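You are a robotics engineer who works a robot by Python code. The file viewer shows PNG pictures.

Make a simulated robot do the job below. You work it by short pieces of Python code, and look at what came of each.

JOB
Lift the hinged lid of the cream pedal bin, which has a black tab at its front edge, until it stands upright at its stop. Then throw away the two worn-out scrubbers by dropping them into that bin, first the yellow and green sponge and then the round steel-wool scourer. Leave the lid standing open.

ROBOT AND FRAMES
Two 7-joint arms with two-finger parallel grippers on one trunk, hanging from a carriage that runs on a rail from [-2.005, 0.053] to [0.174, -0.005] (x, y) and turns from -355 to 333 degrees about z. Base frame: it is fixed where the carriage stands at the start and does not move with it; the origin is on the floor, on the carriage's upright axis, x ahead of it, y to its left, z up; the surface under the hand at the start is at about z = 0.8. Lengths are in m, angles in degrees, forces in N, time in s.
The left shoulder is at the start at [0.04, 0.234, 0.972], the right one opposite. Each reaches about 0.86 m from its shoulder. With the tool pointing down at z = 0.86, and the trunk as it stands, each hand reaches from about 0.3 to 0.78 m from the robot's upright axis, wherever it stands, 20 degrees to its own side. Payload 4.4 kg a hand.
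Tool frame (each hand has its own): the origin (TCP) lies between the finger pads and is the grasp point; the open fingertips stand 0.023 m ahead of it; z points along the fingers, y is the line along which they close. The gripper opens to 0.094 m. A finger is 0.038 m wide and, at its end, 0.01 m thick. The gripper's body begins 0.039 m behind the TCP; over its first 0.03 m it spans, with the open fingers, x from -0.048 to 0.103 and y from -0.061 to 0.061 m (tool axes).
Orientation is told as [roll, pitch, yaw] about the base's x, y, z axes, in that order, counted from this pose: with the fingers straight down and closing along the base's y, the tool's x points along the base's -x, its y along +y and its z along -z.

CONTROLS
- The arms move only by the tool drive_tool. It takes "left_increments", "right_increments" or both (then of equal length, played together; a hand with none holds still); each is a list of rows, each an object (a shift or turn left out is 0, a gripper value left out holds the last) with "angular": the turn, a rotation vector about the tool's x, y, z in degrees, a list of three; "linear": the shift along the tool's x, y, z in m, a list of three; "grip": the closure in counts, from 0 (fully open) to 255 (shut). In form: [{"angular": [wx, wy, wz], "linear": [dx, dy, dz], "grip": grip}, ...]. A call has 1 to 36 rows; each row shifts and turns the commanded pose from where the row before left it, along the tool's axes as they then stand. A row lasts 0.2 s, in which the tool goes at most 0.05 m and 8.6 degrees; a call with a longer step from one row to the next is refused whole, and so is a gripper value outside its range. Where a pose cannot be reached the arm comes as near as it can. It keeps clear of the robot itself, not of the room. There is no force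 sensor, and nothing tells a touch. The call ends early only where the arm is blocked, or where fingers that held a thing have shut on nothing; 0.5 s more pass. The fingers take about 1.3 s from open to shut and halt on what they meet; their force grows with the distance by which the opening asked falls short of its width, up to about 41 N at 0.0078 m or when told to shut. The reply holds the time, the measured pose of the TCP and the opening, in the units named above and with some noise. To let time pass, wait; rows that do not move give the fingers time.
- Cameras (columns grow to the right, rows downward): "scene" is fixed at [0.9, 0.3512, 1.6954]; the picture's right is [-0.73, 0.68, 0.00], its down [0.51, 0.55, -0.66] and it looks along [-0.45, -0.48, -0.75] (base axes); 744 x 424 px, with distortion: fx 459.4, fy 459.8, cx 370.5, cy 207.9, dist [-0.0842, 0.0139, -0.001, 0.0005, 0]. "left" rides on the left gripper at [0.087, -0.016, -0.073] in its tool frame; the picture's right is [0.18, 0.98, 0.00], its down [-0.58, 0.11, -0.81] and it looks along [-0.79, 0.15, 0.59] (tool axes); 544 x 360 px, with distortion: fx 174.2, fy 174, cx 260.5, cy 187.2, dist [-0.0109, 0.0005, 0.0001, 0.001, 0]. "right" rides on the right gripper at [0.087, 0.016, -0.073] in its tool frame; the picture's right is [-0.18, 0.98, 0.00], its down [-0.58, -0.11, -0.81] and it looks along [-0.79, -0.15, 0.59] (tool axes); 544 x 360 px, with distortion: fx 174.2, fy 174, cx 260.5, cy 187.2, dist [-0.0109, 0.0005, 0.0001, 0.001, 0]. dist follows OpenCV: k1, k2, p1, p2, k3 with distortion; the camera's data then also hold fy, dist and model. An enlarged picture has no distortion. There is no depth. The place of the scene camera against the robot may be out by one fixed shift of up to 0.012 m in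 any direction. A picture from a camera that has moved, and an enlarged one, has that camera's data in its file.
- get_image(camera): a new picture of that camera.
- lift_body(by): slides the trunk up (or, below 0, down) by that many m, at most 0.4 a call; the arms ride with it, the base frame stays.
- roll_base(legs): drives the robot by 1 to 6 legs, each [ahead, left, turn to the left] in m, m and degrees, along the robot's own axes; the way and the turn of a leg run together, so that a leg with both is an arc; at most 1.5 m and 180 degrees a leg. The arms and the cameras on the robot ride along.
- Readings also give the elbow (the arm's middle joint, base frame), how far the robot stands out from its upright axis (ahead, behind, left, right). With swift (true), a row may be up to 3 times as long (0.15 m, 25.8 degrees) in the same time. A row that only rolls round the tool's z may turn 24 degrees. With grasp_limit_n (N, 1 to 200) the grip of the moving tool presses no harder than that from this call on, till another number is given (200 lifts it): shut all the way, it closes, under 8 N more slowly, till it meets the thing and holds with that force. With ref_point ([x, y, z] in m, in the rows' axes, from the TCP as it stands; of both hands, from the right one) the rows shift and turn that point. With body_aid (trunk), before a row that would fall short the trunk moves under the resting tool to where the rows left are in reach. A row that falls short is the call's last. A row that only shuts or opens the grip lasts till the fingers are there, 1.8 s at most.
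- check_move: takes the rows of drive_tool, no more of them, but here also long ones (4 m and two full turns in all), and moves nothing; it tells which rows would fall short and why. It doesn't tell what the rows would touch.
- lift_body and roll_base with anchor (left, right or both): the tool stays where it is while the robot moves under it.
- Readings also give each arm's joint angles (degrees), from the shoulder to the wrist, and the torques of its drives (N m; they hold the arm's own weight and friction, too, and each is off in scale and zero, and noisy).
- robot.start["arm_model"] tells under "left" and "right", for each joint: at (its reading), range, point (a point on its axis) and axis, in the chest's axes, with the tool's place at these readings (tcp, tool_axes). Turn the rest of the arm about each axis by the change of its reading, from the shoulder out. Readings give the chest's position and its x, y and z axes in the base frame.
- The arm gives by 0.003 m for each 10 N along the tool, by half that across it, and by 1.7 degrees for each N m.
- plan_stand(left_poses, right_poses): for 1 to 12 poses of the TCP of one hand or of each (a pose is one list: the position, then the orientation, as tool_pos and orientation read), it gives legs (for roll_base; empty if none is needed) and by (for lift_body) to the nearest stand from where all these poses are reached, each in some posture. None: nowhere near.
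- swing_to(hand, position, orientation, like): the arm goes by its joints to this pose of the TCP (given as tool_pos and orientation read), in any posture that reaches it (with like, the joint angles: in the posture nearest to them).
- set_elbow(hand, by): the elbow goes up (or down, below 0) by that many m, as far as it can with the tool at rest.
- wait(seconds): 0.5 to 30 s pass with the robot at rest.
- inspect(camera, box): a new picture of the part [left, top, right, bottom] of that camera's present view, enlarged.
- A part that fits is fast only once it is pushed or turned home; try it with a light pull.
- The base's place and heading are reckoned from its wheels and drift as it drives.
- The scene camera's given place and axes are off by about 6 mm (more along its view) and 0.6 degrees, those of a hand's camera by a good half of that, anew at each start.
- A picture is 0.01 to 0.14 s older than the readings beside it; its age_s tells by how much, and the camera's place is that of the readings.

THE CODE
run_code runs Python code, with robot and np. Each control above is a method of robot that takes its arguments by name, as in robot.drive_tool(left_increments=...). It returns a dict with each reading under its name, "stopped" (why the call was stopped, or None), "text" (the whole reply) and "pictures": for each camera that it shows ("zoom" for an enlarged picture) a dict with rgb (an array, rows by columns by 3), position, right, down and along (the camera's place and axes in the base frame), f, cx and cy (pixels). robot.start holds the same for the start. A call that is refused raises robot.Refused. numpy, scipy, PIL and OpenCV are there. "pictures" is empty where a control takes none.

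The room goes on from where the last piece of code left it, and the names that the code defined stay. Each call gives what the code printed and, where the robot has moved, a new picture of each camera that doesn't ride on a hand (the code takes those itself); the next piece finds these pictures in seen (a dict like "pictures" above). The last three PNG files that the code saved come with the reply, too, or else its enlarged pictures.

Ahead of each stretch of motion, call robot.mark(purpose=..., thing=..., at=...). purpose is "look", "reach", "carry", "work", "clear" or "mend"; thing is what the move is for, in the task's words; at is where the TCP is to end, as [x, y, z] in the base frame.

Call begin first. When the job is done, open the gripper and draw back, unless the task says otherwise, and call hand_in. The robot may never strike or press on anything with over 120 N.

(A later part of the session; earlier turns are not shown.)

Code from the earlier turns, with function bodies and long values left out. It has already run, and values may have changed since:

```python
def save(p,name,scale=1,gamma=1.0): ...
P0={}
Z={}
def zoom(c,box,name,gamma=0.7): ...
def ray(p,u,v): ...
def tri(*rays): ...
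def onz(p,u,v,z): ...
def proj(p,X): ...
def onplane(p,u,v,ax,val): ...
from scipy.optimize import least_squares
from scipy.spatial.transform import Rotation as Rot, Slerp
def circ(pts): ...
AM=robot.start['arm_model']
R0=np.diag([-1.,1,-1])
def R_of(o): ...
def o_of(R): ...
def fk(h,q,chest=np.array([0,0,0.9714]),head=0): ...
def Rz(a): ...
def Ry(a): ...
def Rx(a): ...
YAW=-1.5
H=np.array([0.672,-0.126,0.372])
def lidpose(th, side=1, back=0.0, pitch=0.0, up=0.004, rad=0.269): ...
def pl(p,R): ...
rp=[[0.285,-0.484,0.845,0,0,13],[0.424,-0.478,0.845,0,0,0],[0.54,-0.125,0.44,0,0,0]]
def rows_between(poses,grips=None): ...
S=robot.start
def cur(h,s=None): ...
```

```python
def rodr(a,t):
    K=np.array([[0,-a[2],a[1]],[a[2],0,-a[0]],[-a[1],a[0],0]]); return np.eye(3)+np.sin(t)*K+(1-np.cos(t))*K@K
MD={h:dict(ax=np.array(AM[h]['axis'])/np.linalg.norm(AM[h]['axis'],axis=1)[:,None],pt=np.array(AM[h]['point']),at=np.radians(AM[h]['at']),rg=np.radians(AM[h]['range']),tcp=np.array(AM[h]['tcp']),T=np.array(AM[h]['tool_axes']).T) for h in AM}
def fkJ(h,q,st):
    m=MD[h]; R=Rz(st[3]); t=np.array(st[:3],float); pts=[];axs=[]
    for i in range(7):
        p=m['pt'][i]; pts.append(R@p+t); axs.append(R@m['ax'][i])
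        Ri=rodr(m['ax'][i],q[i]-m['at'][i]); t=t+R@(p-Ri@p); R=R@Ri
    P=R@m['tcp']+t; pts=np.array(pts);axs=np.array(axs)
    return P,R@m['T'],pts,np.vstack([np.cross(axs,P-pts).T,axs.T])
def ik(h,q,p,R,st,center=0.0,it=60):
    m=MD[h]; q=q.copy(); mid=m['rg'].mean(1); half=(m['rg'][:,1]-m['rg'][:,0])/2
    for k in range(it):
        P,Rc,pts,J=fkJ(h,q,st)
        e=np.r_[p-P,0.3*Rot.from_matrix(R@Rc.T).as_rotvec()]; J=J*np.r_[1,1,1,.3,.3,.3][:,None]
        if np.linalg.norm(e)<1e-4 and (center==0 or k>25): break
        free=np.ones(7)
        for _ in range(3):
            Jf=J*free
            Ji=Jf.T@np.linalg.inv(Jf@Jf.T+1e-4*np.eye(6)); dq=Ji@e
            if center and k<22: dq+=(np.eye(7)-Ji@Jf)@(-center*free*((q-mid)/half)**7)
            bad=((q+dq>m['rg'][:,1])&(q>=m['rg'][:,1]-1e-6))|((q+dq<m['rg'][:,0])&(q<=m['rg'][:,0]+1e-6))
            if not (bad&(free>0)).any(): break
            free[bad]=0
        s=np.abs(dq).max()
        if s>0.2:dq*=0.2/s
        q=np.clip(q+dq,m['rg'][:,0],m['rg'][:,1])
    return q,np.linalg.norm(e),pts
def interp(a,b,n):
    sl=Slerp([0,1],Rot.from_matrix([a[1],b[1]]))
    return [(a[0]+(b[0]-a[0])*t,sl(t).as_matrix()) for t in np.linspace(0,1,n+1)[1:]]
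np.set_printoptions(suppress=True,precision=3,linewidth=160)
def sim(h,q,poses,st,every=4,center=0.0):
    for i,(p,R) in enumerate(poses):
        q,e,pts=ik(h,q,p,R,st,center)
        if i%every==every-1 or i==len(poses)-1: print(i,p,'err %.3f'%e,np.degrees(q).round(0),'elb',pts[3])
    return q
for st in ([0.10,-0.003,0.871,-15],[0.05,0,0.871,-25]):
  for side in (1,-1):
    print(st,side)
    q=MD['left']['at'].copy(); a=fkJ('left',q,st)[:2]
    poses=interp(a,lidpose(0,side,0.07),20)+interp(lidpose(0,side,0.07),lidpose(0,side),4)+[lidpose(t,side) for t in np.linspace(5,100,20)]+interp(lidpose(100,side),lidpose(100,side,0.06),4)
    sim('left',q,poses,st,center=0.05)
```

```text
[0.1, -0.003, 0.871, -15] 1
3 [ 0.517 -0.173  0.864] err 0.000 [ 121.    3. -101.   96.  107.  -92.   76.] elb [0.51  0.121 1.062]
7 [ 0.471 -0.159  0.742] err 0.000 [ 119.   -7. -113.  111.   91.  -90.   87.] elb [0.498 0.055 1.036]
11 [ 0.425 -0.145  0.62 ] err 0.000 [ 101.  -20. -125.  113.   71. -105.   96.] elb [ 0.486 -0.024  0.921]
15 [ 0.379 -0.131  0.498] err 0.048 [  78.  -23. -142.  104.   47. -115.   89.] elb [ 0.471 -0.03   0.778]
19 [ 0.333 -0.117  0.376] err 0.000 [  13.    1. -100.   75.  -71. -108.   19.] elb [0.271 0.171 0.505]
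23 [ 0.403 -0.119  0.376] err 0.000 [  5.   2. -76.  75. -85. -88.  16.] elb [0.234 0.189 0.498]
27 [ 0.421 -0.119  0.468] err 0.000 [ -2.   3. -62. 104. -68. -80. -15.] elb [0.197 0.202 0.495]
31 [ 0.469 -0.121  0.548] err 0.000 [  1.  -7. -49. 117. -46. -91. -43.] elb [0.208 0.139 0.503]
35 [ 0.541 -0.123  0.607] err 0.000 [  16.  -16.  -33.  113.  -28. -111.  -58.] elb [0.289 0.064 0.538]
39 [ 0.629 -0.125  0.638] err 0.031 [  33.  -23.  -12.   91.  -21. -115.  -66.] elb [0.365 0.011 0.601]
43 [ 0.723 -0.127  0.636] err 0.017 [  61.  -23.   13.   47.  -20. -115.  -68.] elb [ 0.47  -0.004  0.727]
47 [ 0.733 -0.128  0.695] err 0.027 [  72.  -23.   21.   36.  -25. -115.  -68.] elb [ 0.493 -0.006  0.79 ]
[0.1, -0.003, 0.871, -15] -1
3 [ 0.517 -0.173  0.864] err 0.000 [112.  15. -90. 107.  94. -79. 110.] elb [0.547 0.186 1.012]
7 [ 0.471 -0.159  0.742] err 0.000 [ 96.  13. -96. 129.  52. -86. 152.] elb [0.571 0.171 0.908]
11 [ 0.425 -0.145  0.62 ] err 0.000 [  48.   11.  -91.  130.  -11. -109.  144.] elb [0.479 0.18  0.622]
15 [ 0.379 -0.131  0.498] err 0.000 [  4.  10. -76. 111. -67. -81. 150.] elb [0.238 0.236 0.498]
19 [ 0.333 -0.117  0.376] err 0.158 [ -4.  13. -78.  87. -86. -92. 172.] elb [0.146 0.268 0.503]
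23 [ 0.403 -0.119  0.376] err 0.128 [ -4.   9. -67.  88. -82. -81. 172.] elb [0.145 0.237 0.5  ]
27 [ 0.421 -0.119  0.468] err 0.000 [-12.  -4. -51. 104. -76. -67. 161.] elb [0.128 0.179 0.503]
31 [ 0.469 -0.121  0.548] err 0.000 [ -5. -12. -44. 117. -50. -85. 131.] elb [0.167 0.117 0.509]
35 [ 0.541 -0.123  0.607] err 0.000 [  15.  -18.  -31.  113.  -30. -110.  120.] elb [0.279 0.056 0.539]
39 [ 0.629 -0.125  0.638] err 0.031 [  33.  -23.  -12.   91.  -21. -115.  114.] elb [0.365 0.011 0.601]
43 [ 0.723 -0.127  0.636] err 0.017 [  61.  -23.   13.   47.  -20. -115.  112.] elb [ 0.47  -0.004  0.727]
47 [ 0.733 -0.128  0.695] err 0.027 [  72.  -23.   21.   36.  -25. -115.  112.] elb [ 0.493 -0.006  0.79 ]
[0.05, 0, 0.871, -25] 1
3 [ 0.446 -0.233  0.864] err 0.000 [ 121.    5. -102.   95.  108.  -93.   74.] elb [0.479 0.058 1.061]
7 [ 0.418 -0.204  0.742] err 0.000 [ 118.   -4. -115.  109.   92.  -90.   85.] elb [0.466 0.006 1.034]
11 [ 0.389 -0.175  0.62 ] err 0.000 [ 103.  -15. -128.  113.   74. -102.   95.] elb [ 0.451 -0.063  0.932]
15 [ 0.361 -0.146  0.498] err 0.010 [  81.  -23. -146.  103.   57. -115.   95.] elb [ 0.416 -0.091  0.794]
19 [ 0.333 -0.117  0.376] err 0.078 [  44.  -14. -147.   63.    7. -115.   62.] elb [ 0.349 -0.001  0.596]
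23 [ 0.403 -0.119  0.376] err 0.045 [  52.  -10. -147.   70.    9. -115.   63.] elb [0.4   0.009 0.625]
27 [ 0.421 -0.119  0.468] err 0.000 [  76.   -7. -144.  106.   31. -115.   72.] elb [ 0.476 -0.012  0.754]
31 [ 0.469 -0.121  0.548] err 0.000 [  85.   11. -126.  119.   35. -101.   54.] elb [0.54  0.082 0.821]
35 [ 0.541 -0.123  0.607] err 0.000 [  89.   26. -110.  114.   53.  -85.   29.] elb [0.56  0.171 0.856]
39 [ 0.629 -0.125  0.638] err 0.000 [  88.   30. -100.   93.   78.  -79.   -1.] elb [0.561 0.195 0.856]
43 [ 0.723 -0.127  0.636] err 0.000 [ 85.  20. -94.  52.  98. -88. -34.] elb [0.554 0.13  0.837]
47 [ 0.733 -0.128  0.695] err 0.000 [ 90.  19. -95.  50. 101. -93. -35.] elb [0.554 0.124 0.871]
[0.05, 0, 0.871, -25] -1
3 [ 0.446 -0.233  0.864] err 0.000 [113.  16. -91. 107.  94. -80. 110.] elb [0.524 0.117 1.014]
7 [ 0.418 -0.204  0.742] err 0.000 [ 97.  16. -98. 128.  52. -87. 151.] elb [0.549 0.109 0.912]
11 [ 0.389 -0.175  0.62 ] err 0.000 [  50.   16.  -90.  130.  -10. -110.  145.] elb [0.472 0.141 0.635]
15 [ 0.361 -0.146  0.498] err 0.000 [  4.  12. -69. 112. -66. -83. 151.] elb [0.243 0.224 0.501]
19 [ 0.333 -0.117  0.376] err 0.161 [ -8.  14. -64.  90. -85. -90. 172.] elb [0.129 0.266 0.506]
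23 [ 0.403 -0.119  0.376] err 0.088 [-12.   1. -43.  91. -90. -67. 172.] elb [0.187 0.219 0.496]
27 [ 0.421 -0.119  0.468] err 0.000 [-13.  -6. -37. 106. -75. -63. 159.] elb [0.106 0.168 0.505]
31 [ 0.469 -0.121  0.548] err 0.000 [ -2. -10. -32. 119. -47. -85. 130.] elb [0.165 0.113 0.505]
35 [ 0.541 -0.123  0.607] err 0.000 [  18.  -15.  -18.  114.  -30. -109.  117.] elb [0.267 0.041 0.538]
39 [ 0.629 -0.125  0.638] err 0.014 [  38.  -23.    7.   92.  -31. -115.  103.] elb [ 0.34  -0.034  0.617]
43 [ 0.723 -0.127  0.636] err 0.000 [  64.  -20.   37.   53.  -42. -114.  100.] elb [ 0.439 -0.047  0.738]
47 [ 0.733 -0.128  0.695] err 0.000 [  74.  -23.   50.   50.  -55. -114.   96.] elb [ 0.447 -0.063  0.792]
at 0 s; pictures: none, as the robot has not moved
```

```python
def two_axis(a,b,p,q):
    # rot(a,t1) rot(b,t2) p = q
    ab=a@b; al=(ab*(b@p)-a@q)/(ab*ab-1); be=(ab*(a@q)-b@p)/(ab*ab-1); n=np.cross(a,b)
    g=(p@p-al*al-be*be-2*al*be*ab)/(n@n)
    if g<0: return []
    out=[]
    for s in (1,-1):
        c=al*a+be*b+s*np.sqrt(g)*n; out.append((one_axis(a,c,q),one_axis(b,p,c)))
    return out
def one_axis(a,p,q):
    p=p-a*(a@p);q=q-a*(a@q); return np.arctan2(a@np.cross(p,q),p@q)
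def three(ax,R):
    out=[]
    for t1,t2 in two_axis(ax[0],ax[1],ax[2],R@ax[2]):
        M=(rodr(ax[0],t1)@rodr(ax[1],t2)).T@R; out.append([t1,t2,one_axis(ax[2],ax[1],M@ax[1])])
    return out
def frame(a,b):
    a=a/np.linalg.norm(a); b=b-a*(a@b); b/=np.linalg.norm(b); return np.stack([a,b,np.cross(a,b)],1)
def swik(h,p,R,st,sw):
    m=MD[h]; C=Rz(st[3]); p=C.T@(p-np.array(st[:3])); R=C.T@R
    Sx,E0,W0=m['pt'][1],m['pt'][3],m['pt'][5]; Rt=R@m['T'].T; W=p+Rt@(W0-m['tcp'])
    l1,l2=np.linalg.norm(E0-Sx),np.linalg.norm(W0-E0); d=np.linalg.norm(W-Sx)
    if d>=l1+l2: return None,-99,None
    b=lambda d:np.arccos((d*d-l1*l1-l2*l2)/(2*l1*l2))
    t4=b(d)-b(np.linalg.norm(W0-Sx)); R4=rodr(m['ax'][3],t4); W1=E0+R4@(W0-E0)
    u=(W-Sx)/d; F=frame(u,np.array([0,0,1.])); sg=-1 if h=='left' else 1
    e=np.cos(np.radians(sw))*F[:,1]+sg*np.sin(np.radians(sw))*F[:,2]
    R3=frame(u,e)@frame(W1-Sx,E0-Sx).T
    best=(None,-99,None); mid=m['rg'].mean(1)
    for a in three(m['ax'][:3],R3):
        for c in three(m['ax'][4:],(R3@R4).T@Rt):
            q=m['at']+np.r_[a,t4,c]; q=(q-mid+np.pi)%(2*np.pi)-np.pi+mid
            mg=np.degrees(np.minimum(q-m['rg'][:,0],m['rg'][:,1]-q).min())
            if mg>best[1]: best=(q,mg,C@(Sx+R3@(E0-Sx))+np.array(st[:3]))
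    return best
SW=list(range(-30,181,15))
def swmap(h,poses,st):
    print('      '+' '.join('%4d'%s for s in SW))
    for i,(p,R) in enumerate(poses):
        print('%3d   '%i+' '.join(('%4d'%mg if mg>0 else '   .') for mg in [swik(h,p,R,st,s)[1] for s in SW]),p)
for st in ([0.10,-0.003,0.871,-15],[0.0,0,0.871,-30],[0.05,0,0.871,-30]):
  for side in (1,-1):
    print(st,side)
    a=fkJ('left',MD['left']['at'],st)[:2]
    swmap('left',[a]+interp(a,lidpose(0,side,0.06),4)+[lidpose(t,side) for t in (0,25,50,75,100)]+[lidpose(100,side,0.05)],st)
```

```text
[0.1, -0.003, 0.871, -15] 1
       -30  -15    0   15   30   45   60   75   90  105  120  135  150  165  180
  0      .    .    .    7   19   23   20   12    3    .    .    .    .    .    . [ 0.563 -0.187  0.986]
  1      .    .    1    9   16   21   23   11    .    .    .    .    .    .    . [ 0.508 -0.17   0.833]
  2      .    .    .    .    .    6   12    .    .    .    .    .    .    .    . [ 0.453 -0.152  0.681]
  3      .    .    .    .    .    .    .    .    .    .    .    .    .    3   14 [ 0.398 -0.135  0.528]
  4      .    .    .    .    .    .    .    .    .    .    .    .    4   13   23 [ 0.343 -0.117  0.376]
  5      .    .    .    .    .    .    .    .    .    .    .    5   14   23   23 [ 0.403 -0.119  0.376]
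  6      .    .    .    .    .    .    3    .    .    .    .    2   11   20   24 [ 0.43  -0.12   0.489]
  7      .    .    .    .    4   11   20   20   12    5    0    .    0    4   11 [ 0.502 -0.122  0.581]
  8      .    .    .    .    3   13   25   38   28   18    8    0    .    .    . [ 0.606 -0.124  0.633]
  9      .    .    .    .    .   12   26   30   25   18   11    5    .    .    . [ 0.723 -0.127  0.636]
 10      .    .    .    .    0   13   27   28   21   14    7    1    .    .    . [ 0.731 -0.128  0.685]
[0.1, -0.003, 0.871, -15] -1
       -30  -15    0   15   30   45   60   75   90  105  120  135  150  165  180
  0      .    .    .    7   19   23   20   12    3    .    .    .    .    .    . [ 0.563 -0.187  0.986]
  1      .    .    1   10   19   29   30   30   26   13    1    .    .    .    . [ 0.508 -0.17   0.833]
  2      .    .    .    0    9   12   12   12   12   10    5    3    4    6   10 [ 0.453 -0.152  0.681]
  3      .    .    .    .    .    .    .    .    .    .    3   11   21   26   26 [ 0.398 -0.135  0.528]
  4      .    .    .    .    .    .    .    .    .    .    .    .    4   13   23 [ 0.343 -0.117  0.376]
  5      .    .    .    .    .    .    .    .    .    .    .    5   14   23   23 [ 0.403 -0.119  0.376]
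  6      .    .    .    .    .    .    3    .    .    .    .    2   11   20   24 [ 0.43  -0.12   0.489]
  7      .    .    .    .    4   11   20   20   12    5    .    .    0    4   11 [ 0.502 -0.122  0.581]
  8      .    .    .    .    3   13   25   38   28   18    8    0    .    .    . [ 0.606 -0.124  0.633]
  9      .    .    .    .    .   12   26   30   25   18   11    5    .    .    . [ 0.723 -0.127  0.636]
 10      .    .    .    .    0   13   27   28   21   14    7    1    .    .    . [ 0.731 -0.128  0.685]
[0.0, 0, 0.871, -30] 1
       -30  -15    0   15   30   45   60   75   90  105  120  135  150  165  180
  0      .    .    .    7   19   23   20   12    3    .    .    .    .    .    . [ 0.399 -0.298  0.986]
  1      .    .    1   10   18   24   22   10    .    .    .    .    .    .    . [ 0.385 -0.253  0.833]
  2      .    .    .    .    7   15   13    0    .    .    .    .    .    .    . [ 0.371 -0.208  0.681]
  3      .    .    .    .    .    1    .    .    .    .    .    .    .    5   17 [ 0.357 -0.162  0.528]
  4      .    .    .    .    .    .    .    .    .    .    .    2   11   21   27 [ 0.343 -0.117  0.376]
  5      .    .    .    .    .    .    .    .    .    .    5   13   22   31   25 [ 0.403 -0.119  0.376]
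  6      .    .    .    .    .    .    6    1    .    0    4   10   19   28   25 [ 0.43  -0.12   0.489]
  7      .    .    .    .    .    5   17   25   17   10    6    4    5    8   14 [ 0.502 -0.122  0.581]
  8      .    .    .    .    .    5   20   37   31   20   11    3    .    .    . [ 0.606 -0.124  0.633]
  9      .    .    .    .    .   10   25   29   24   18   13    8    4    2    0 [ 0.723 -0.127  0.636]
 10      .    .    .    .    .   10   25   25   20   14    9    5    1    .    . [ 0.731 -0.128  0.685]
[0.0, 0, 0.871, -30] -1
       -30  -15    0   15   30   45   60   75   90  105  120  135  150  165  180
  0      .    .    .    7   19   23   20   12    3    .    .    .    .    .    . [ 0.399 -0.298  0.986]
  1      .    .    .    6   16   27   30   30   24   11    .    .    .    .    . [ 0.385 -0.253  0.833]
  2      .    .    .    1    8   12   12   12   12    9    5    4    5    8   12 [ 0.371 -0.208  0.681]
  3      .    .    .    .    .    .    .    .    .    0    7   15   25   26   26 [ 0.357 -0.162  0.528]
  4      .    .    .    .    .    .    .    .    .    .    .    2   11   21   27 [ 0.343 -0.117  0.376]
  5      .    .    .    .    .    .    .    .    .    .    5   13   22   31   25 [ 0.403 -0.119  0.376]
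  6      .    .    .    .    .    .    6    1    .    0    4   10   19   28   25 [ 0.43  -0.12   0.489]
  7      .    .    .    .    .    5   17   25   17    8    .    4    5    8   14 [ 0.502 -0.122  0.581]
  8      .    .    .    .    .    5   20   37   31   20   11    3    .    .    . [ 0.606 -0.124  0.633]
  9      .    .    .    .    .   10   25   29   24   18   13    8    4    2    0 [ 0.723 -0.127  0.636]
 10      .    .    .    .    .   10   25   25   20   14    9    5    1    .    . [ 0.731 -0.128  0.685]
[0.05, 0, 0.871, -30] 1
       -30  -15    0   15   30   45   60   75   90  105  120  135  150  165  180
  0      .    .    .    7   19   23   20   12    3    .    .    .    .    .    . [ 0.449 -0.298  0.986]
  1      .    .    2   11   18   23   22   10    .    .    .    .    .    .    . [ 0.423 -0.253  0.833]
  2      .    .    .    .    5   12   12    .    .    .    .    .    .    .    . [ 0.396 -0.208  0.681]
  3      .    .    .    .    .    .    .    .    .    .    .    .    .    0   12 [ 0.37  -0.162  0.528]
  4      .    .    .    .    .    .    .    .    .    .    .    .    2   12   22 [ 0.343 -0.117  0.376]
  5      .    .    .    .    .    .    .    .    .    .    .    4   13   23   27 [ 0.403 -0.119  0.376]
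  6      .    .    .    .    .    .    2    .    .    .    .    2   11   21   27 [ 0.43  -0.12   0.489]
  7      .    .    .    .    .    6   16   19   11    4    0    .    .    4   10 [ 0.502 -0.122  0.581]
  8      .    .    .    .    .    6   20   36   28   17    7    .    .    .    . [ 0.606 -0.124  0.633]
  9      .    .    .    .    .    8   23   33   25   17    9    2    .    .    . [ 0.723 -0.127  0.636]
 10      .    .    .    .    .    8   23   29   21   14    6    .    .    .    . [ 0.731 -0.128  0.685]
[0.05, 0, 0.871, -30] -1
       -30  -15    0   15   30   45   60   75   90  105  120  135  150  165  180
  0      .    .    .    7   19   23   20   12    3    .    .    .    .    .    . [ 0.449 -0.298  0.986]
  1      .    .    0    8   17   28   29   29   23   10    .    .    .    .    . [ 0.423 -0.253  0.833]
  2      .    .    .    3   10   11   11   11   11    5    1    0    2    6   11 [ 0.396 -0.208  0.681]
  3      .    .    .    .    .    .    .    .    .    .    0    8   18   25   25 [ 0.37  -0.162  0.528]
  4      .    .    .    .    .    .    .    .    .    .    .    .    2   12   22 [ 0.343 -0.117  0.376]
  5      .    .    .    .    .    .    .    .    .    .    .    4   13   23   27 [ 0.403 -0.119  0.376]
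  6      .    .    .    .    .    .    2    .    .    .    .    2   11   21   27 [ 0.43  -0.12   0.489]
  7      .    .    .    .    .    6   16   19   11    4    .    .    .    4   10 [ 0.502 -0.122  0.581]
  8      .    .    .    .    .    6   20   36   28   17    7    .    .    .    . [ 0.606 -0.124  0.633]
  9      .    .    .    .    .    8   23   33   25   17    9    2    .    .    . [ 0.723 -0.127  0.636]
 10      .    .    .    .    .    8   23   29   21   14    6    .    .    .    . [ 0.731 -0.128  0.685]
at 0 s; pictures: none, as the robot has not moved
```

```python
def lidpose(th,side=1,back=0.0,pitch=0.0,yaw=0.0,up=0.004,rad=0.256,lat=0.0,tipin=0.012):
    # contact point on the tab at radius rad; fingertips reach tipin beyond it; yaw>0: hand comes from the left
    z=np.array([1.,0,0]); x=np.array([0,side,0.]); y=np.cross(z,x)
    B=Rz(YAW)@Ry(th)
    R=B@Rz(-yaw)@Ry(pitch)@np.stack([x,y,z],1)
    return H+B@np.array([-rad,lat,up])+R[:,2]*(tipin-0.023-back),R
import itertools,time
res=[]
t0=time.time()
for x,hd,zc,yaw,pit in itertools.product((0,0.05,0.1),(0,-15,-30,-40),(0.871,0.92),(0,15,30,45),(0,15,30)):
    st=[x,0,zc,hd]
    poses=[lidpose(0,1,0.05,pit,yaw)]+[lidpose(t,1,0,pit if t==0 else (max(0,pit-t) if t<90 else -pit),yaw) for t in (0,25,60,100)]
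    ms=[max((swik('left',p,R,st,s)[1],s) for s in (45,60,75,90,105)) for p,R in poses]
    res.append((min(m[0] for m in ms),x,hd,zc,yaw,pit,[(int(a),b) for a,b in ms]))
print(time.time()-t0)
for yaw in (0,15,30,45):
    for pit in (0,15,30):
        for r in sorted([r for r in res if r[4]==yaw and r[5]==pit],reverse=True)[:3]: print('%.0f'%r[0],r[1:])
```

```text
11.606211423873901
-3 (0, -30, 0.92, 0, 0, [(-2, 105), (4, 105), (5, 105), (33, 75), (32, 75)])
-6 (0.1, -15, 0.92, 0, 0, [(-6, 105), (0, 105), (2, 75), (31, 75), (29, 90)])
-7 (0.05, -15, 0.871, 0, 0, [(-6, 105), (0, 105), (6, 60), (35, 75), (19, 90)])
6 (0.1, 0, 0.92, 0, 15, [(5, 105), (9, 105), (8, 105), (22, 105), (8, 90)])
4 (0, -15, 0.871, 0, 15, [(4, 105), (13, 105), (10, 75), (36, 75), (17, 90)])
3 (0.05, -15, 0.92, 0, 15, [(3, 105), (11, 105), (7, 75), (32, 75), (28, 90)])
16 (0, -15, 0.92, 0, 30, [(15, 105), (25, 105), (17, 75), (34, 75), (27, 90)])
10 (0.1, 0, 0.92, 0, 30, [(10, 105), (12, 105), (10, 105), (22, 105), (15, 105)])
10 (0, -15, 0.871, 0, 30, [(9, 105), (18, 105), (13, 75), (36, 75), (29, 90)])
8 (0.05, -15, 0.92, 15, 0, [(8, 105), (16, 105), (20, 105), (36, 90), (28, 90)])
6 (0, -30, 0.92, 15, 0, [(6, 105), (15, 105), (20, 105), (31, 105), (41, 75)])
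6 (0.1, 0, 0.871, 15, 0, [(5, 105), (14, 105), (17, 105), (30, 105), (9, 90)])
21 (0, -15, 0.92, 15, 15, [(21, 105), (30, 105), (29, 105), (44, 90), (27, 90)])
17 (0, -15, 0.871, 15, 15, [(16, 105), (26, 105), (24, 105), (40, 90), (29, 90)])
13 (0.05, -15, 0.92, 15, 15, [(12, 105), (22, 105), (20, 105), (36, 90), (36, 90)])
27 (0, -15, 0.92, 15, 30, [(27, 105), (33, 105), (31, 105), (44, 90), (34, 90)])
22 (0, -15, 0.871, 15, 30, [(21, 105), (31, 105), (26, 105), (40, 90), (36, 90)])
19 (0.05, -15, 0.92, 15, 30, [(19, 105), (28, 105), (22, 105), (36, 90), (39, 90)])
22 (0, -30, 0.92, 30, 0, [(21, 105), (30, 105), (34, 105), (29, 105), (50, 90)])
20 (0.05, -15, 0.92, 30, 0, [(20, 105), (27, 105), (37, 105), (33, 105), (36, 90)])
19 (0.05, -15, 0.871, 30, 0, [(19, 105), (28, 105), (30, 105), (30, 105), (38, 90)])
32 (0, -15, 0.871, 30, 15, [(32, 105), (37, 105), (34, 105), (38, 105), (37, 90)])
32 (0, -15, 0.92, 30, 15, [(31, 105), (36, 105), (42, 105), (42, 105), (35, 90)])
28 (0, -30, 0.92, 30, 15, [(28, 105), (37, 105), (34, 105), (29, 105), (59, 90)])
35 (0, -15, 0.92, 30, 30, [(35, 105), (39, 105), (41, 105), (42, 105), (40, 90)])
33 (0, -15, 0.871, 30, 30, [(36, 105), (40, 105), (33, 105), (38, 105), (41, 90)])
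30 (0, -30, 0.92, 30, 30, [(34, 105), (42, 105), (32, 105), (29, 105), (59, 105)])
31 (0.05, -15, 0.92, 45, 0, [(31, 105), (34, 105), (38, 105), (34, 105), (41, 90)])
31 (0, -30, 0.92, 45, 0, [(44, 105), (48, 105), (35, 105), (31, 105), (52, 105)])
30 (0.05, -15, 0.871, 45, 0, [(31, 105), (35, 105), (30, 105), (30, 105), (43, 90)])
40 (0, -15, 0.92, 45, 15, [(41, 105), (43, 105), (43, 105), (43, 105), (40, 90)])
35 (0, -15, 0.871, 45, 15, [(42, 105), (44, 105), (35, 105), (38, 105), (42, 90)])
32 (0.05, -15, 0.92, 45, 15, [(31, 105), (35, 105), (38, 105), (34, 105), (47, 90)])
42 (0, -15, 0.92, 45, 30, [(43, 105), (44, 105), (42, 105), (43, 105), (44, 90)])
34 (0, -15, 0.871, 45, 30, [(36, 105), (45, 105), (34, 105), (38, 105), (46, 90)])
34 (0.05, -15, 0.92, 45, 30, [(33, 105), (37, 105), (36, 105), (34, 105), (49, 90)])
at 0 s; pictures: none, as the robot has not moved
```

```python
print('tap?',tri(ray(Z['sc1'],333,80),ray(P0['right'],105,92)))
print('tap on z',[onz(P0['right'],105,92,z) for z in (0.82,0.9,1.0)],[onz(Z['sc1'],333,80,z) for z in (0.82,0.9,1.0)])
print('tray',[onz(P0['right'],u/2,v/2,0.835) for u,v in [(327,110),(265,172),(290,10)]])
for st in ([0.0,0,0.89,-25],[0,0,0.92,-28]):
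    print(st)
    a=fkJ('left',MD['left']['at'],st)[:2]
    kw=dict(side=1,yaw=28,lat=0.022)
    swmap('left',[a]+interp(a,lidpose(0,back=0.05,**kw),6)+[lidpose(t,**kw) for t in (0,12,25,50,75,95)]+[lidpose(95,back=0.05,**kw)],st)
    a=fkJ('right',MD['right']['at'],st)[:2]
    rp=[a,(np.array([0.285,-0.484,0.845]),R_of([0,0,13])),(np.array([0.424,-0.478,0.845]),R_of([0,-10,0])),(np.array([0.40,-0.25,0.92]),R_of([0,-10,10])),(np.array([0.47,-0.15,0.7]),R_of([0,-15,10])),(np.array([0.54,-0.125,0.44]),R_of([0,-25,10]))]
    swmap('right',rp,st)
    for p,R in rp[3:]:
        print([swik('right',p,R,st,s)[2] for s in (0,30,60,90)])
```

```text
tap? (array([ 0.329, -0.603,  1.066]), [0.0399, 0.0399])
tap on z [array([ 0.379, -0.784,  0.82 ]), array([ 0.355, -0.708,  0.9  ]), array([ 0.326, -0.614,  1.   ])] [array([ 0.089, -1.072,  0.82 ]), array([ 0.163, -0.942,  0.9  ]), array([ 0.256, -0.779,  1.   ])]
tray [array([ 0.343, -0.624,  0.835]), array([ 0.375, -0.71 ,  0.835]), array([ 0.287, -0.614,  0.835])]
[0.0, 0, 0.89, -25]
       -30  -15    0   15   30   45   60   75   90  105  120  135  150  165  180
  0      .    .    .    7   19   23   20   12    3    .    .    .    .    .    . [ 0.424 -0.262  1.005]
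  1      .    .    0    9   20   27   27   15    4    .    .    .    .    .    . [ 0.414 -0.229  0.9  ]
  2      .    .    1    9   18   25   26   13    1    .    .    .    .    .    . [ 0.404 -0.197  0.795]
  3      .    .    .    1   10   18   18    6    .    .    .    .    .    .    3 [ 0.394 -0.164  0.69 ]
  4      .    .    .    .    .    3    4    .    .    .    .    4   12   22   22 [ 0.384 -0.132  0.586]
  5      .    .    .    .    .    .    .    .    1    7   16   26   34   34   33 [ 0.374 -0.1    0.481]
  6      .    .    .    .    .    .    .    4   12   21   31   42   46   41   34 [ 0.364 -0.067  0.376]
  7      .    .    .    .    .    .    .   11   21   30   40   46   42   36   29 [ 0.407 -0.092  0.376]
  8      .    .    .    .    .    .    1   13   25   33   43   43   43   39   30 [ 0.414 -0.092  0.431]
  9      .    .    .    .    .    .    5   18   29   29   29   29   29   29   28 [ 0.434 -0.093  0.488]
 10      .    .    .    .    .    0   13   23   23   23   23   23   23   23   21 [ 0.505 -0.094  0.578]
 11      .    .    .    .    .    2   17   36   44   44   41   32   23   16   11 [ 0.608 -0.097  0.63 ]
 12      .    .    .    .    .    7   23   40   52   44   35   27   20   13    8 [ 0.7   -0.1    0.636]
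 13      .    .    .    .    .    5   21   39   48   40   31   22   15    8    2 [ 0.704 -0.076  0.68 ]
       -30  -15    0   15   30   45   60   75   90  105  120  135  150  165  180
  0     11    3    .    .    .    1   12   15    5    .    .    .    .    .    . [ 0.13  -0.577  1.017]
  1      .    .    .    .    .    5   16   22   17    4    .    .    .    .    . [ 0.285 -0.484  0.845]
  2      .    .    .    .    .    0   16   35   26   14    3    .    .    .    . [ 0.424 -0.478  0.845]
  3      .    .    .    .    8   20   35   31   19    7    .    .    .    .    . [ 0.4  -0.25  0.92]
  4      .    .    .    .    8   18   30   33   35   24   13    4    .    .    . [ 0.47 -0.15  0.7 ]
  5      .    .    .    .    .    3   14   19   22   23   23   20   17   12    6 [ 0.54  -0.125  0.44 ]
[array([ 0.085, -0.238,  1.235]), array([ 0.091, -0.367,  1.204]), array([ 0.123, -0.464,  1.117]), array([ 0.173, -0.501,  0.999])]
[array([ 0.233, -0.186,  1.117]), array([ 0.249, -0.308,  1.084]), array([ 0.256, -0.399,  0.994]), array([ 0.253, -0.432,  0.871])]
[array([ 0.307, -0.165,  0.867]), array([ 0.31 , -0.248,  0.848]), array([ 0.292, -0.311,  0.796]), array([ 0.256, -0.34 ,  0.725])]
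[0, 0, 0.92, -28]
       -30  -15    0   15   30   45   60   75   90  105  120  135  150  165  180
  0      .    .    .    7   19   23   20   12    3    .    .    .    .    .    . [ 0.41  -0.284  1.035]
  1      .    .    0    9   19   27   27   15    4    .    .    .    .    .    . [ 0.402 -0.248  0.925]
  2      .    .    1    9   17   25   26   13    1    .    .    .    .    .    . [ 0.394 -0.211  0.815]
  3      .    .    .    1    9   16   17    6    .    .    .    .    .    .    4 [ 0.387 -0.175  0.705]
  4      .    .    .    .    .    1    4    .    .    .    .    4   13   22   23 [ 0.379 -0.139  0.596]
  5      .    .    .    .    .    .    .    .    1    7   16   25   36   37   34 [ 0.371 -0.103  0.486]
  6      .    .    .    .    .    .    .    5   12   21   30   40   45   40   33 [ 0.364 -0.067  0.376]
  7      .    .    .    .    .    .    .   12   21   29   39   44   41   35   28 [ 0.407 -0.092  0.376]
  8      .    .    .    .    .    .    1   13   25   33   43   48   46   39   30 [ 0.414 -0.092  0.431]
  9      .    .    .    .    .    .    4   18   32   33   33   33   33   33   29 [ 0.434 -0.093  0.488]
 10      .    .    .    .    .    .   12   24   24   24   24   24   24   24   22 [ 0.505 -0.094  0.578]
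 11      .    .    .    .    .    1   16   36   44   44   44   34   26   19   14 [ 0.608 -0.097  0.63 ]
 12      .    .    .    .    .    6   22   40   54   46   37   29   21   15   10 [ 0.7   -0.1    0.636]
 13      .    .    .    .    .    4   20   39   51   42   33   24   16    9    3 [ 0.704 -0.076  0.68 ]
       -30  -15    0   15   30   45   60   75   90  105  120  135  150  165  180
  0     11    3    .    .    .    1   12   15    5    .    .    .    .    .    . [ 0.1   -0.583  1.047]
  1      .    .    .    .    .    4   14   27   19    6    .    .    .    .    . [ 0.285 -0.484  0.845]
  2      .    .    .    .    .    3   19   37   28   17    6    .    .    .    . [ 0.424 -0.478  0.845]
  3      .    .    .    .   10   22   35   33   21    9    .    .    .    .    . [ 0.4  -0.25  0.92]
  4      .    .    .    .    8   18   25   29   31   27   17    8    1    .    . [ 0.47 -0.15  0.7 ]
  5      .    .    .    .    .    1    9   13   16   17   17   16   13    9    3 [ 0.54  -0.125  0.44 ]
[array([ 0.097, -0.237,  1.254]), array([ 0.1  , -0.366,  1.222]), array([ 0.125, -0.462,  1.133]), array([ 0.166, -0.499,  1.012])]
[array([ 0.239, -0.183,  1.122]), array([ 0.252, -0.302,  1.09 ]), array([ 0.253, -0.391,  1.003]), array([ 0.242, -0.424,  0.884])]
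[array([ 0.291, -0.166,  0.857]), array([ 0.293, -0.235,  0.841]), array([ 0.275, -0.289,  0.798]), array([ 0.243, -0.313,  0.74 ])]
at 0 s; pictures: none, as the robot has not moved
```

```python
zoom('scene',[235,5,320,75],'stap',0.9)
zoom('right',[0,50,150,220],'rtap',0.8)
```

```text
stap (423, 744, 3) {'position': array([0.9  , 0.351, 1.695]), 'right': array([-0.729,  0.685,  0.   ]), 'down': array([ 0.512,  0.545, -0.664]), 'along': array([-0.454, -0.484, -0.748]), 'f': 2641.0, 'cx': 917.0, 'cy': 1192.1, 'age_s': 0.031}
rtap (358, 544, 3) {'position': array([ 0.275, -0.451,  1.172]), 'right': array([ 0.183,  0.983, -0.001]), 'down': array([ 0.581, -0.107,  0.807]), 'along': array([ 0.793, -0.148, -0.591]), 'f': 355.7, 'cx': 602.0, 'cy': 289.6, 'age_s': 0.021}
at 0 s; pictures: stap.png, rtap.png
```

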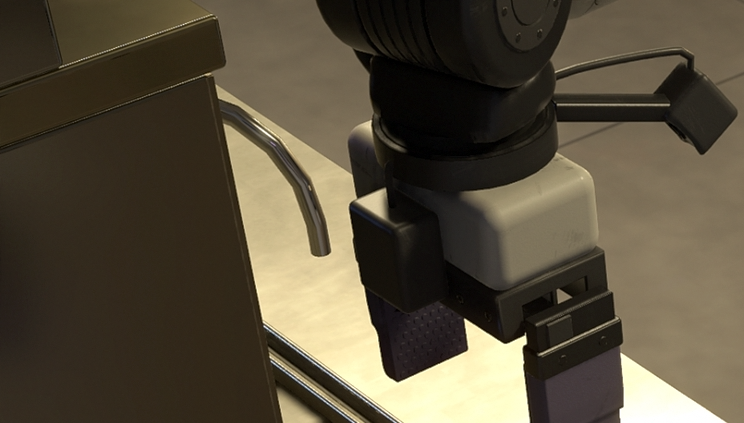

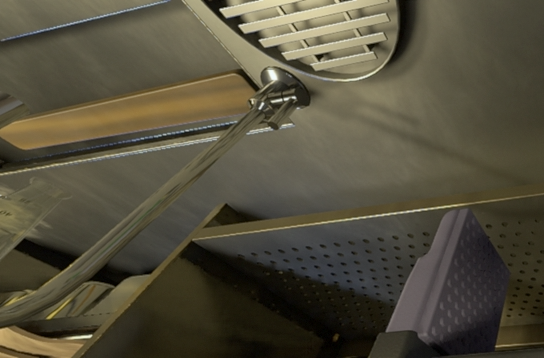

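```python
print('wall',onz(P0['left'],350,118,0),onz(P0['left'],432,2,0))
kw=dict(side=1,yaw=28,lat=0.022)
pre=lidpose(0,back=0.06,**kw)
def show(r):
    global S
    S=r
    for k in ('stopped','time_s','left_tool_pos','left_orientation','left_finger_gap','left_joint angles','left_elbow','right_tool_pos','right_orientation','right_finger_gap','right_joint angles','right_elbow','robot x, y, heading','chest position'): print(k,r.get(k))
robot.mark(purpose='reach',thing='black tab of the pedal bin lid',at=[float(v) for v in lidpose(0,**kw)[0]])
r=robot.roll_base(legs=[[0,0,-25]]); print(r['stopped'])
if not r['stopped']:
    r=robot.lift_body(by=-0.08)
show(r)
P1={c:robot.get_image(camera=c)['pictures'][c] for c in ('left','right')}
for c in P1: save(P1[c],c+'.png',2,0.7)
```

```text
wall [0.997 0.705 0.   ] [0.386 0.731 0.   ]
None
stopped None
time_s 3.4
left_tool_pos [0.4253, -0.26, 1.0066]
left_orientation [0.0, 0.0, -24.7]
left_finger_gap 0.0941
left_joint angles [109.1, 1.7, -69.8, 70.7, 102.6, -115.1, 75.3]
left_elbow [0.4432, 0.0324, 1.0242]
right_tool_pos [0.1337, -0.5777, 1.0192]
right_orientation [-0.1, 0.0, -24.6]
right_finger_gap 0.0941
right_joint angles [3.8, 121.7, 17.2, 101.6, 126.0, -101.6, 19.2]
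right_elbow [-0.1769, -0.5226, 1.0989]
robot x, y, heading [0.0012, 0.0003, -24.8]
chest position [0.0002, -0.0006, 0.8928]
at 3 s; pictures: scene, left.png, right.png
```

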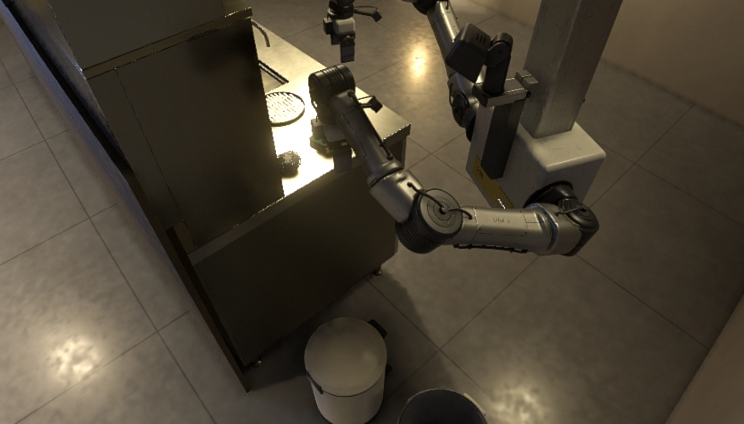

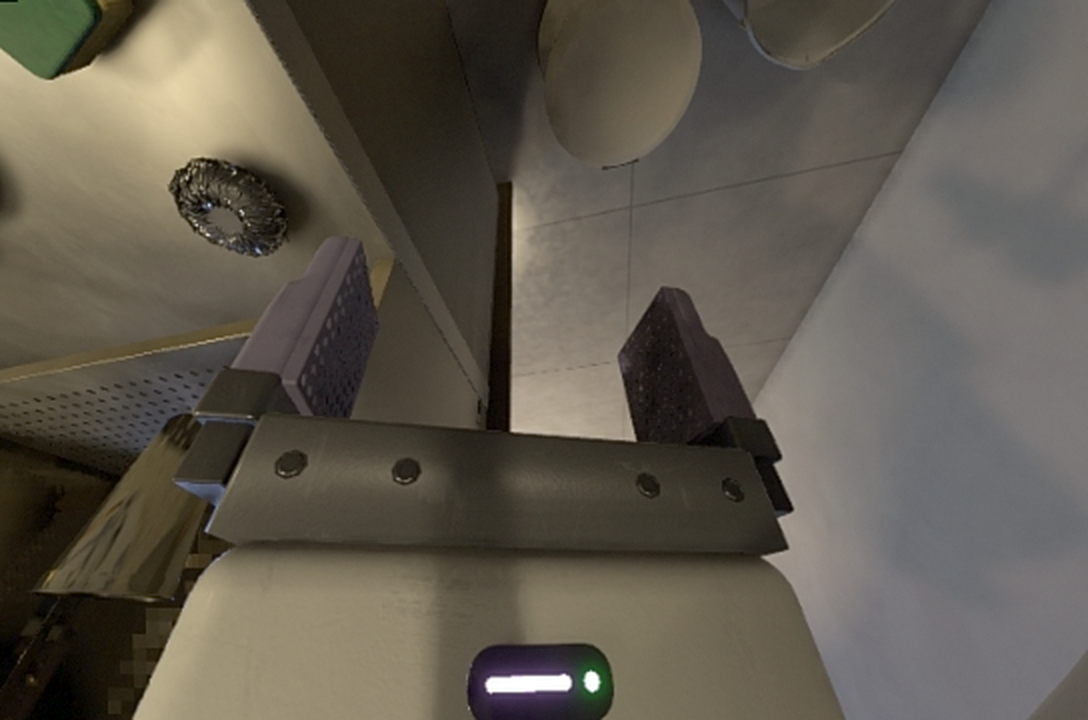

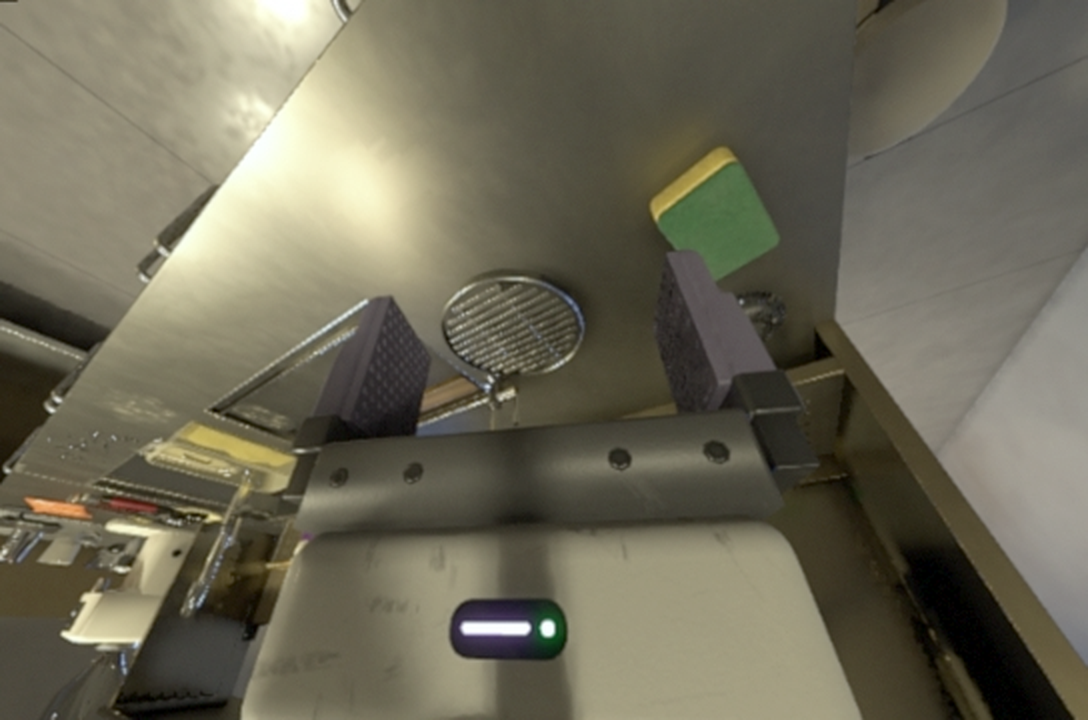

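```python
zoom('left',[70,65,160,140],'lscour',0.9)
zoom('right',[310,62,405,150],'rsponge',1.0)
zoom('left',[262,0,362,92],'lbin2',0.6)
ST=[0,0,0.8928,-24.8]
def prof(n,ramp=3):
    v=np.minimum(1,np.minimum(np.arange(1,n+1),np.arange(n,0,-1))/(ramp+0.5)); return np.cumsum(v)/v.sum()
def bez(P,t):
    P=[np.array(p,float) for p in P]
    while len(P)>1: P=[a+(b-a)*t for a,b in zip(P[:-1],P[1:])]
    return P[0]
def path(a,b,n,ctrl=(),rs=(0,1),ramp=3):
    P=[a[0],*ctrl,b[0]]; ts=np.linspace(0,1,300); X=np.array([bez(P,t) for t in ts])
    L=np.r_[0,np.cumsum(np.linalg.norm(np.diff(X,axis=0),axis=1))]
    sl=Slerp([0,1],Rot.from_matrix([a[1],b[1]])); out=[]
    for s in prof(n,ramp):
        t=np.interp(s*L[-1],L,ts); u=np.clip((s-rs[0])/(rs[1]-rs[0]),0,1)
        out.append((bez(P,t),sl(u).as_matrix()))
    return out
GP=np.array([[x,y,z] for x in(-0.05,0.05) for y in(-0.061,0.061) for z in(-0.039,-0.2)]+[[0.125,y,-0.085] for y in (-0.04,0.04)]+[[x,y,0.023] for x in(-0.019,0.019) for y in(-0.057,0.057)])
def gpts(p,R): return p+GP@R.T
def lim(rows): return max(np.linalg.norm(r['linear']) for r in rows),max(np.linalg.norm(r['angular']) for r in rows)
a=cur('left')
for ctrl,rs in [((),(0,1)),(([0.42,-0.10,0.70],),(0,1)),(([0.42,-0.10,0.70],),(0.15,1))]:
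    ps=path(a,pre,22,ctrl,rs)
    rows=rows_between([a]+ps); print(ctrl,rs,lim(rows),'min y',min(gpts(*p)[:,1].min() for p in ps))
    full=rows_between([a]+ps+[lidpose(t,**kw) for t in np.linspace(0,100,11)]+[lidpose(97,back=0.06,**kw)])
    print(robot.check_move(left_increments=full)['text'])
    swmap('left',ps[1::2],ST)
```

```text
lscour (358, 544, 3) {'position': array([ 0.337, -0.238,  1.079]), 'right': array([0.243, 0.97 , 0.001]), 'down': array([ 0.574, -0.144,  0.806]), 'along': array([ 0.782, -0.195, -0.592]), 'f': 807.9, 'cx': 957.7, 'cy': 578.7, 'age_s': 0.05}
rsponge (358, 544, 3) {'position': array([ 0.062, -0.525,  1.093]), 'right': array([ 0.577,  0.817, -0.003]), 'down': array([ 0.483, -0.338,  0.807]), 'along': array([ 0.658, -0.467, -0.59 ]), 'f': 698.2, 'cx': -119.7, 'cy': 507.7, 'age_s': 0.03}
lbin2 (358, 544, 3) {'position': array([ 0.337, -0.238,  1.079]), 'right': array([0.243, 0.97 , 0.001]), 'down': array([ 0.574, -0.144,  0.806]), 'along': array([ 0.782, -0.195, -0.592]), 'f': 659.8, 'cx': 74.9, 'cy': 720.3, 'age_s': 0.05}
() (0, 1) (np.float64(0.03420702935677888), np.float64(6.321046846655)) min y -0.3352793973611161
left hand would fall short: row 17, 18, 19, 20, 21, 22, 23 (row 17: joint 3, 6 at its end (1 is at the shoulder); short by 0.032 m and 6.0 degrees; another posture of the arm reaches the last pose; with body_aid the robot looks for a place from which the rows are in reach)
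       -30  -15    0   15   30   45   60   75   90  105  120  135  150  165  180
  0      .    .    .    8   19   25   22   14    4    .    .    .    .    .    . [ 0.422 -0.251  0.979]
  1      .    .    .    9   20   27   26   15    4    .    .    .    .    .    . [ 0.415 -0.232  0.919]
  2      .    .    1   10   19   27   28   15    3    .    .    .    .    .    . [ 0.408 -0.212  0.854]
  3      .    .    1    9   17   25   26   13    0    .    .    .    .    .    . [ 0.401 -0.192  0.789]
  4      .    .    .    4   13   21   21    9    .    .    .    .    .    .    . [ 0.394 -0.171  0.724]
  5      .    .    .    .    7   14   13    3    .    .    .    .    .    2   11 [ 0.386 -0.151  0.659]
  6      .    .    .    .    .    4    5    .    .    .    .    2   10   19   21 [ 0.379 -0.131  0.594]
  7      .    .    .    .    .    .    .    .    .    0    7   16   25   27   27 [ 0.372 -0.11   0.529]
  8      .    .    .    .    .    .    .    .    1    8   17   28   37   37   35 [ 0.365 -0.09   0.464]
  9      .    .    .    .    .    .    .    0    7   16   26   37   47   43   36 [ 0.358 -0.071  0.404]
 10      .    .    .    .    .    .    .    3   11   20   30   40   46   42   35 [ 0.355 -0.062  0.376]
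([0.42, -0.1, 0.7],) (0, 1) (np.float64(0.03444598148521897), np.float64(6.321046846655)) min y -0.3336543573499243
left hand would fall short: row 16, 17, 18, 19, 20, 21, 22, 23 (row 16: joint 3, 6 at its end (1 is at the shoulder); short by 0.005 m and 1.0 degrees; another posture of the arm reaches the last pose; with body_aid the robot looks for a place from which the rows are in reach)
       -30  -15    0   15   30   45   60   75   90  105  120  135  150  165  180
  0      .    .    .    8   19   25   22   14    4    .    .    .    .    .    . [ 0.425 -0.247  0.98 ]
  1      .    .    .    8   19   28   26   15    4    .    .    .    .    .    . [ 0.423 -0.219  0.923]
  2      .    .    0    8   18   28   28   15    3    .    .    .    .    .    . [ 0.419 -0.191  0.86 ]
  3      .    .    0    7   16   25   26   13    0    .    .    .    .    .    . [ 0.415 -0.165  0.796]
  4      .    .    .    5   12   18   18    9    .    .    .    .    .    .    . [ 0.409 -0.142  0.731]
  5      .    .    .    .    5   12   13    3    .    .    .    .    .    2   12 [ 0.402 -0.122  0.666]
  6      .    .    .    .    .    3    4    .    .    .    .    4   12   17   17 [ 0.393 -0.104  0.6  ]
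  7      .    .    .    .    .    .    .    .    .    2    9   18   24   24   24 [ 0.383 -0.088  0.534]
  8      .    .    .    .    .    .    .    .    2   10   19   30   35   35   35 [ 0.372 -0.075  0.467]
  9      .    .    .    .    .    .    .    0    8   17   27   38   48   43   36 [ 0.361 -0.066  0.405]
 10      .    .    .    .    .    .    .    3   11   20   30   40   46   42   35 [ 0.355 -0.062  0.376]
([0.42, -0.1, 0.7],) (0.15, 1) (np.float64(0.034445981485218984), np.float64(7.436525701947067)) min y -0.3317806090861741
left hand would fall short: row 17, 18, 19, 20, 21, 22, 23 (row 17: joint 3, 6 at its end (1 is at the shoulder); short by 0.016 m and 4.0 degrees; another posture of the arm reaches the last pose; with body_aid the robot looks for a place from which the rows are in reach)
       -30  -15    0   15   30   45   60   75   90  105  120  135  150  165  180
  0      .    .    .    6   18   26   24   15    6    .    .    .    .    .    . [ 0.425 -0.247  0.98 ]
  1      .    .    .    4   15   27   31   21   11    0    .    .    .    .    . [ 0.423 -0.219  0.923]
  2      .    .    .    5   15   26   34   22   10    .    .    .    .    .    . [ 0.419 -0.191  0.86 ]
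  3      .    .    .    5   14   24   29   20    7    .    .    .    .    .    . [ 0.415 -0.165  0.796]
  4      .    .    .    4   11   20   21   15    2    .    .    .    .    .    . [ 0.409 -0.142  0.731]
  5      .    .    .    .    6   13   16    8    .    .    .    .    .    .    3 [ 0.402 -0.122  0.666]
  6      .    .    .    .    .    4    9    1    .    .    .    .    6   15   17 [ 0.393 -0.104  0.6  ]
  7      .    .    .    .    .    .    0    .    .    1    7   15   23   23   23 [ 0.383 -0.088  0.534]
  8      .    .    .    .    .    .    .    .    2    9   18   28   34   34   34 [ 0.372 -0.075  0.467]
  9      .    .    .    .    .    .    .    0    7   16   26   37   48   43   36 [ 0.361 -0.066  0.405]
 10      .    .    .    .    .    .    .    3   11   20   30   40   46   42   35 [ 0.355 -0.062  0.376]
at 3 s; pictures: scene, lscour.png, rsponge.png, lbin2.png
```

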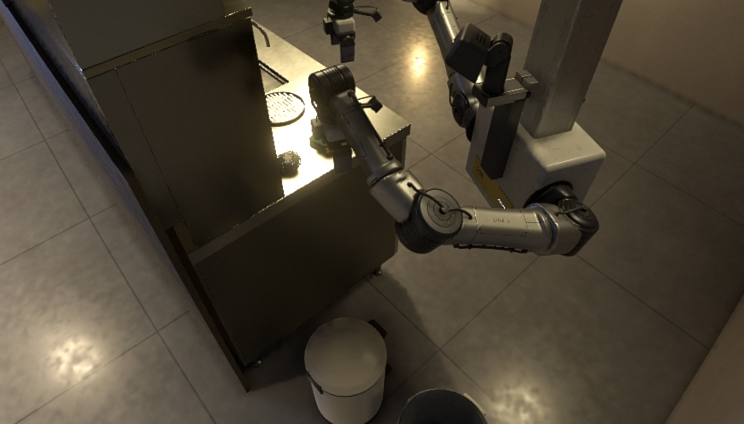

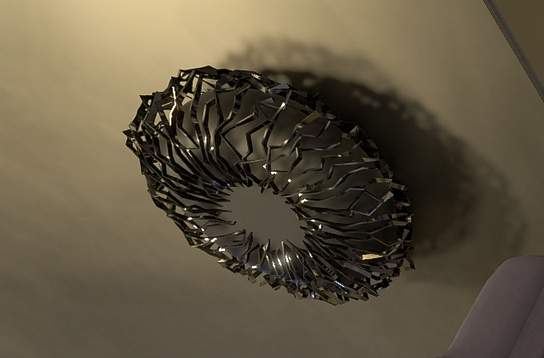

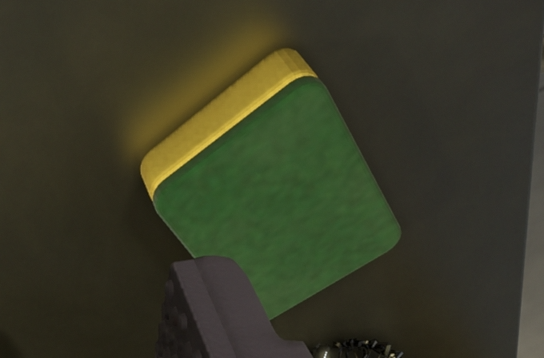

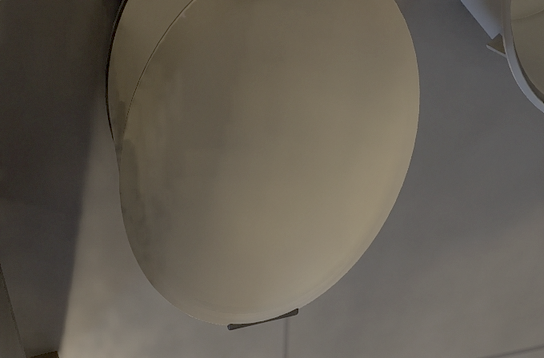

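```python
q0=np.radians(S['left_joint angles'])
for sw in (100,125):
    q1,mg,el=swik('left',*pre,ST,sw); print(sw,np.degrees(q1).round(),mg,el)
    for t in np.linspace(0,1,9):
        P,R,pts,_=fkJ('left',q0+(q1-q0)*t,ST); print('  ',P,R[:,2],Rot.from_matrix(R@a[1].T).as_rotvec(degrees=True).round(),pts[3])
def path2(a,b,n,ctrl=(),rc=(),ramp=3):
    # rc: control rotation vectors (base axes, degrees, relative to a)
    ps=path(a,b,n,ctrl,ramp=ramp); w=Rot.from_matrix(b[1]@a[1].T).as_rotvec(degrees=True)
    return [(p[0],Rot.from_rotvec(bez([np.zeros(3),*rc,w],s),degrees=True).as_matrix()@a[1]) for p,s in zip(ps,prof(n,ramp))]
w=Rot.from_matrix(pre[1]@a[1].T).as_rotvec(degrees=True);print(w)
sws=list(range(40,141,10))
def corridor(h,ps,st,s0=1):
    M=np.array([[swik(h,*p,st,s)[1] for s in sws] for p in ps])
    v=np.full(len(sws),-99.);v[s0]=99
    for row in M:
        vp=np.r_[-99,v,-99]; v=np.minimum(np.maximum(np.maximum(vp[:-2],vp[2:]),v),row)
    return v.max()
res=[]
for dx,dy,dz in itertools.product((-40,-20,0),(0,20,40),(-30,0,30)):
    rc=(w/2+[dx,dy,dz],)
    ps=path2(a,pre,11,([0.39,-0.10,0.70],),rc)
    res.append((corridor('left',ps,ST),dx,dy,dz))
for m,dx,dy,dz in sorted(res,reverse=True)[:12]:
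    ps=path2(a,pre,22,([0.39,-0.10,0.70],),(w/2+[dx,dy,dz],))
    full=rows_between([a]+ps+[lidpose(t,**kw) for t in np.linspace(0,100,11)]+[lidpose(97,back=0.06,**kw)])
    print(round(m),dx,dy,dz,lim(full[:22]),robot.check_move(left_increments=full)['text'])
```

```text
100 [  36.   21. -121.   87.  122.   98. -143.] 16.98807618476332 [0.359 0.215 0.592]
   [ 0.425 -0.261  1.008] [ 0.    -0.001 -1.   ] [-0. -0. -0.] [0.446 0.032 1.026]
   [ 0.439 -0.321  0.909] [-0.194 -0.292 -0.936] [-19.   8. -24.] [0.468 0.038 0.965]
   [ 0.445 -0.365  0.819] [-0.31  -0.562 -0.767] [-41.   5. -42.] [0.481 0.05  0.902]
   [ 0.45  -0.387  0.734] [-0.304 -0.785 -0.54 ] [-59.  -9. -54.] [0.483 0.066 0.838]
   [ 0.454 -0.382  0.651] [-0.164 -0.934 -0.317] [-69. -32. -60.] [0.475 0.088 0.777]
   [ 0.454 -0.347  0.569] [ 0.083 -0.986 -0.146] [-64. -59. -62.] [0.458 0.114 0.72 ]
   [ 0.441 -0.279  0.49 ] [ 0.381 -0.923 -0.05 ] [-43. -83. -63.] [0.432 0.144 0.669]
   [ 0.41  -0.182  0.422] [ 0.662 -0.749 -0.016] [-10. -96. -66.] [0.399 0.178 0.626]
   [ 0.355 -0.062  0.376] [ 0.87  -0.492  0.   ] [ 30. -94. -73.] [0.359 0.215 0.592]
125 [ 19.  26. -95.  87. -76. -81.  30.] 33.7416150544843 [0.294 0.275 0.561]
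   [ 0.425 -0.261  1.008] [ 0.    -0.001 -1.   ] [-0. -0. -0.] [0.446 0.032 1.026]
   [ 0.512 -0.263  0.903] [ 0.198  0.021 -0.98 ] [  1. -11.   4.] [0.472 0.042 0.953]
   [ 0.578 -0.246  0.795] [ 0.406  0.095 -0.909] [  5. -24.   4.] [0.484 0.058 0.878]
   [ 0.616 -0.216  0.693] [ 0.602  0.172 -0.78 ] [ 11. -37.   0.] [0.481 0.081 0.804]
   [ 0.625 -0.18   0.601] [ 0.772  0.201 -0.604] [ 17. -50.  -9.] [0.464 0.11  0.734]
   [ 0.603 -0.146  0.523] [ 0.901  0.145 -0.408] [ 24. -62. -21.] [0.435 0.146 0.673]
   [ 0.55  -0.117  0.458] [ 0.974 -0.007 -0.228] [ 29. -73. -37.] [0.395 0.186 0.622]
   [ 0.466 -0.09   0.408] [ 0.968 -0.234 -0.091] [ 31. -83. -55.] [0.347 0.229 0.584]
   [ 0.355 -0.062  0.376] [ 0.87  -0.492  0.   ] [ 30. -94. -73.] [0.294 0.275 0.562]
[ 30.399 -94.116 -72.802]
12 -20 40 -30 (np.float64(0.03439774388154978), np.float64(8.391575945114347)) every row is in reach
11 -40 40 0 (np.float64(0.03439774388154977), np.float64(9.869775196273878)) every row is in reach
11 -40 40 -30 (np.float64(0.034397743881549765), np.float64(8.984979163375618)) every row is in reach
9 -20 20 -30 (np.float64(0.034397743881549765), np.float64(7.0317145584827765)) every row is in reach
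9 -40 20 0 (np.float64(0.034397743881549765), np.float64(8.65356852560337)) every row is in reach
8 -40 20 -30 (np.float64(0.034397743881549765), np.float64(7.709552310711993)) every row is in reach
8 -40 0 0 (np.float64(0.034397743881549765), np.float64(7.527960174438929)) every row is in reach
8 -20 0 -30 (np.float64(0.03439774388154977), np.float64(7.814164459215893)) every row is in reach
7 -40 40 30 (np.float64(0.034397743881549765), np.float64(11.085534490814814)) every row is in reach
7 -40 0 -30 (np.float64(0.034397743881549765), np.float64(7.979106684515474)) every row is in reach
6 -20 40 0 (np.float64(0.03439774388154977), np.float64(9.312128800761885)) every row is in reach
5 -40 20 30 (np.float64(0.03439774388154977), np.float64(9.956004519042834)) every row is in reach
at 3 s; pictures: scene
```

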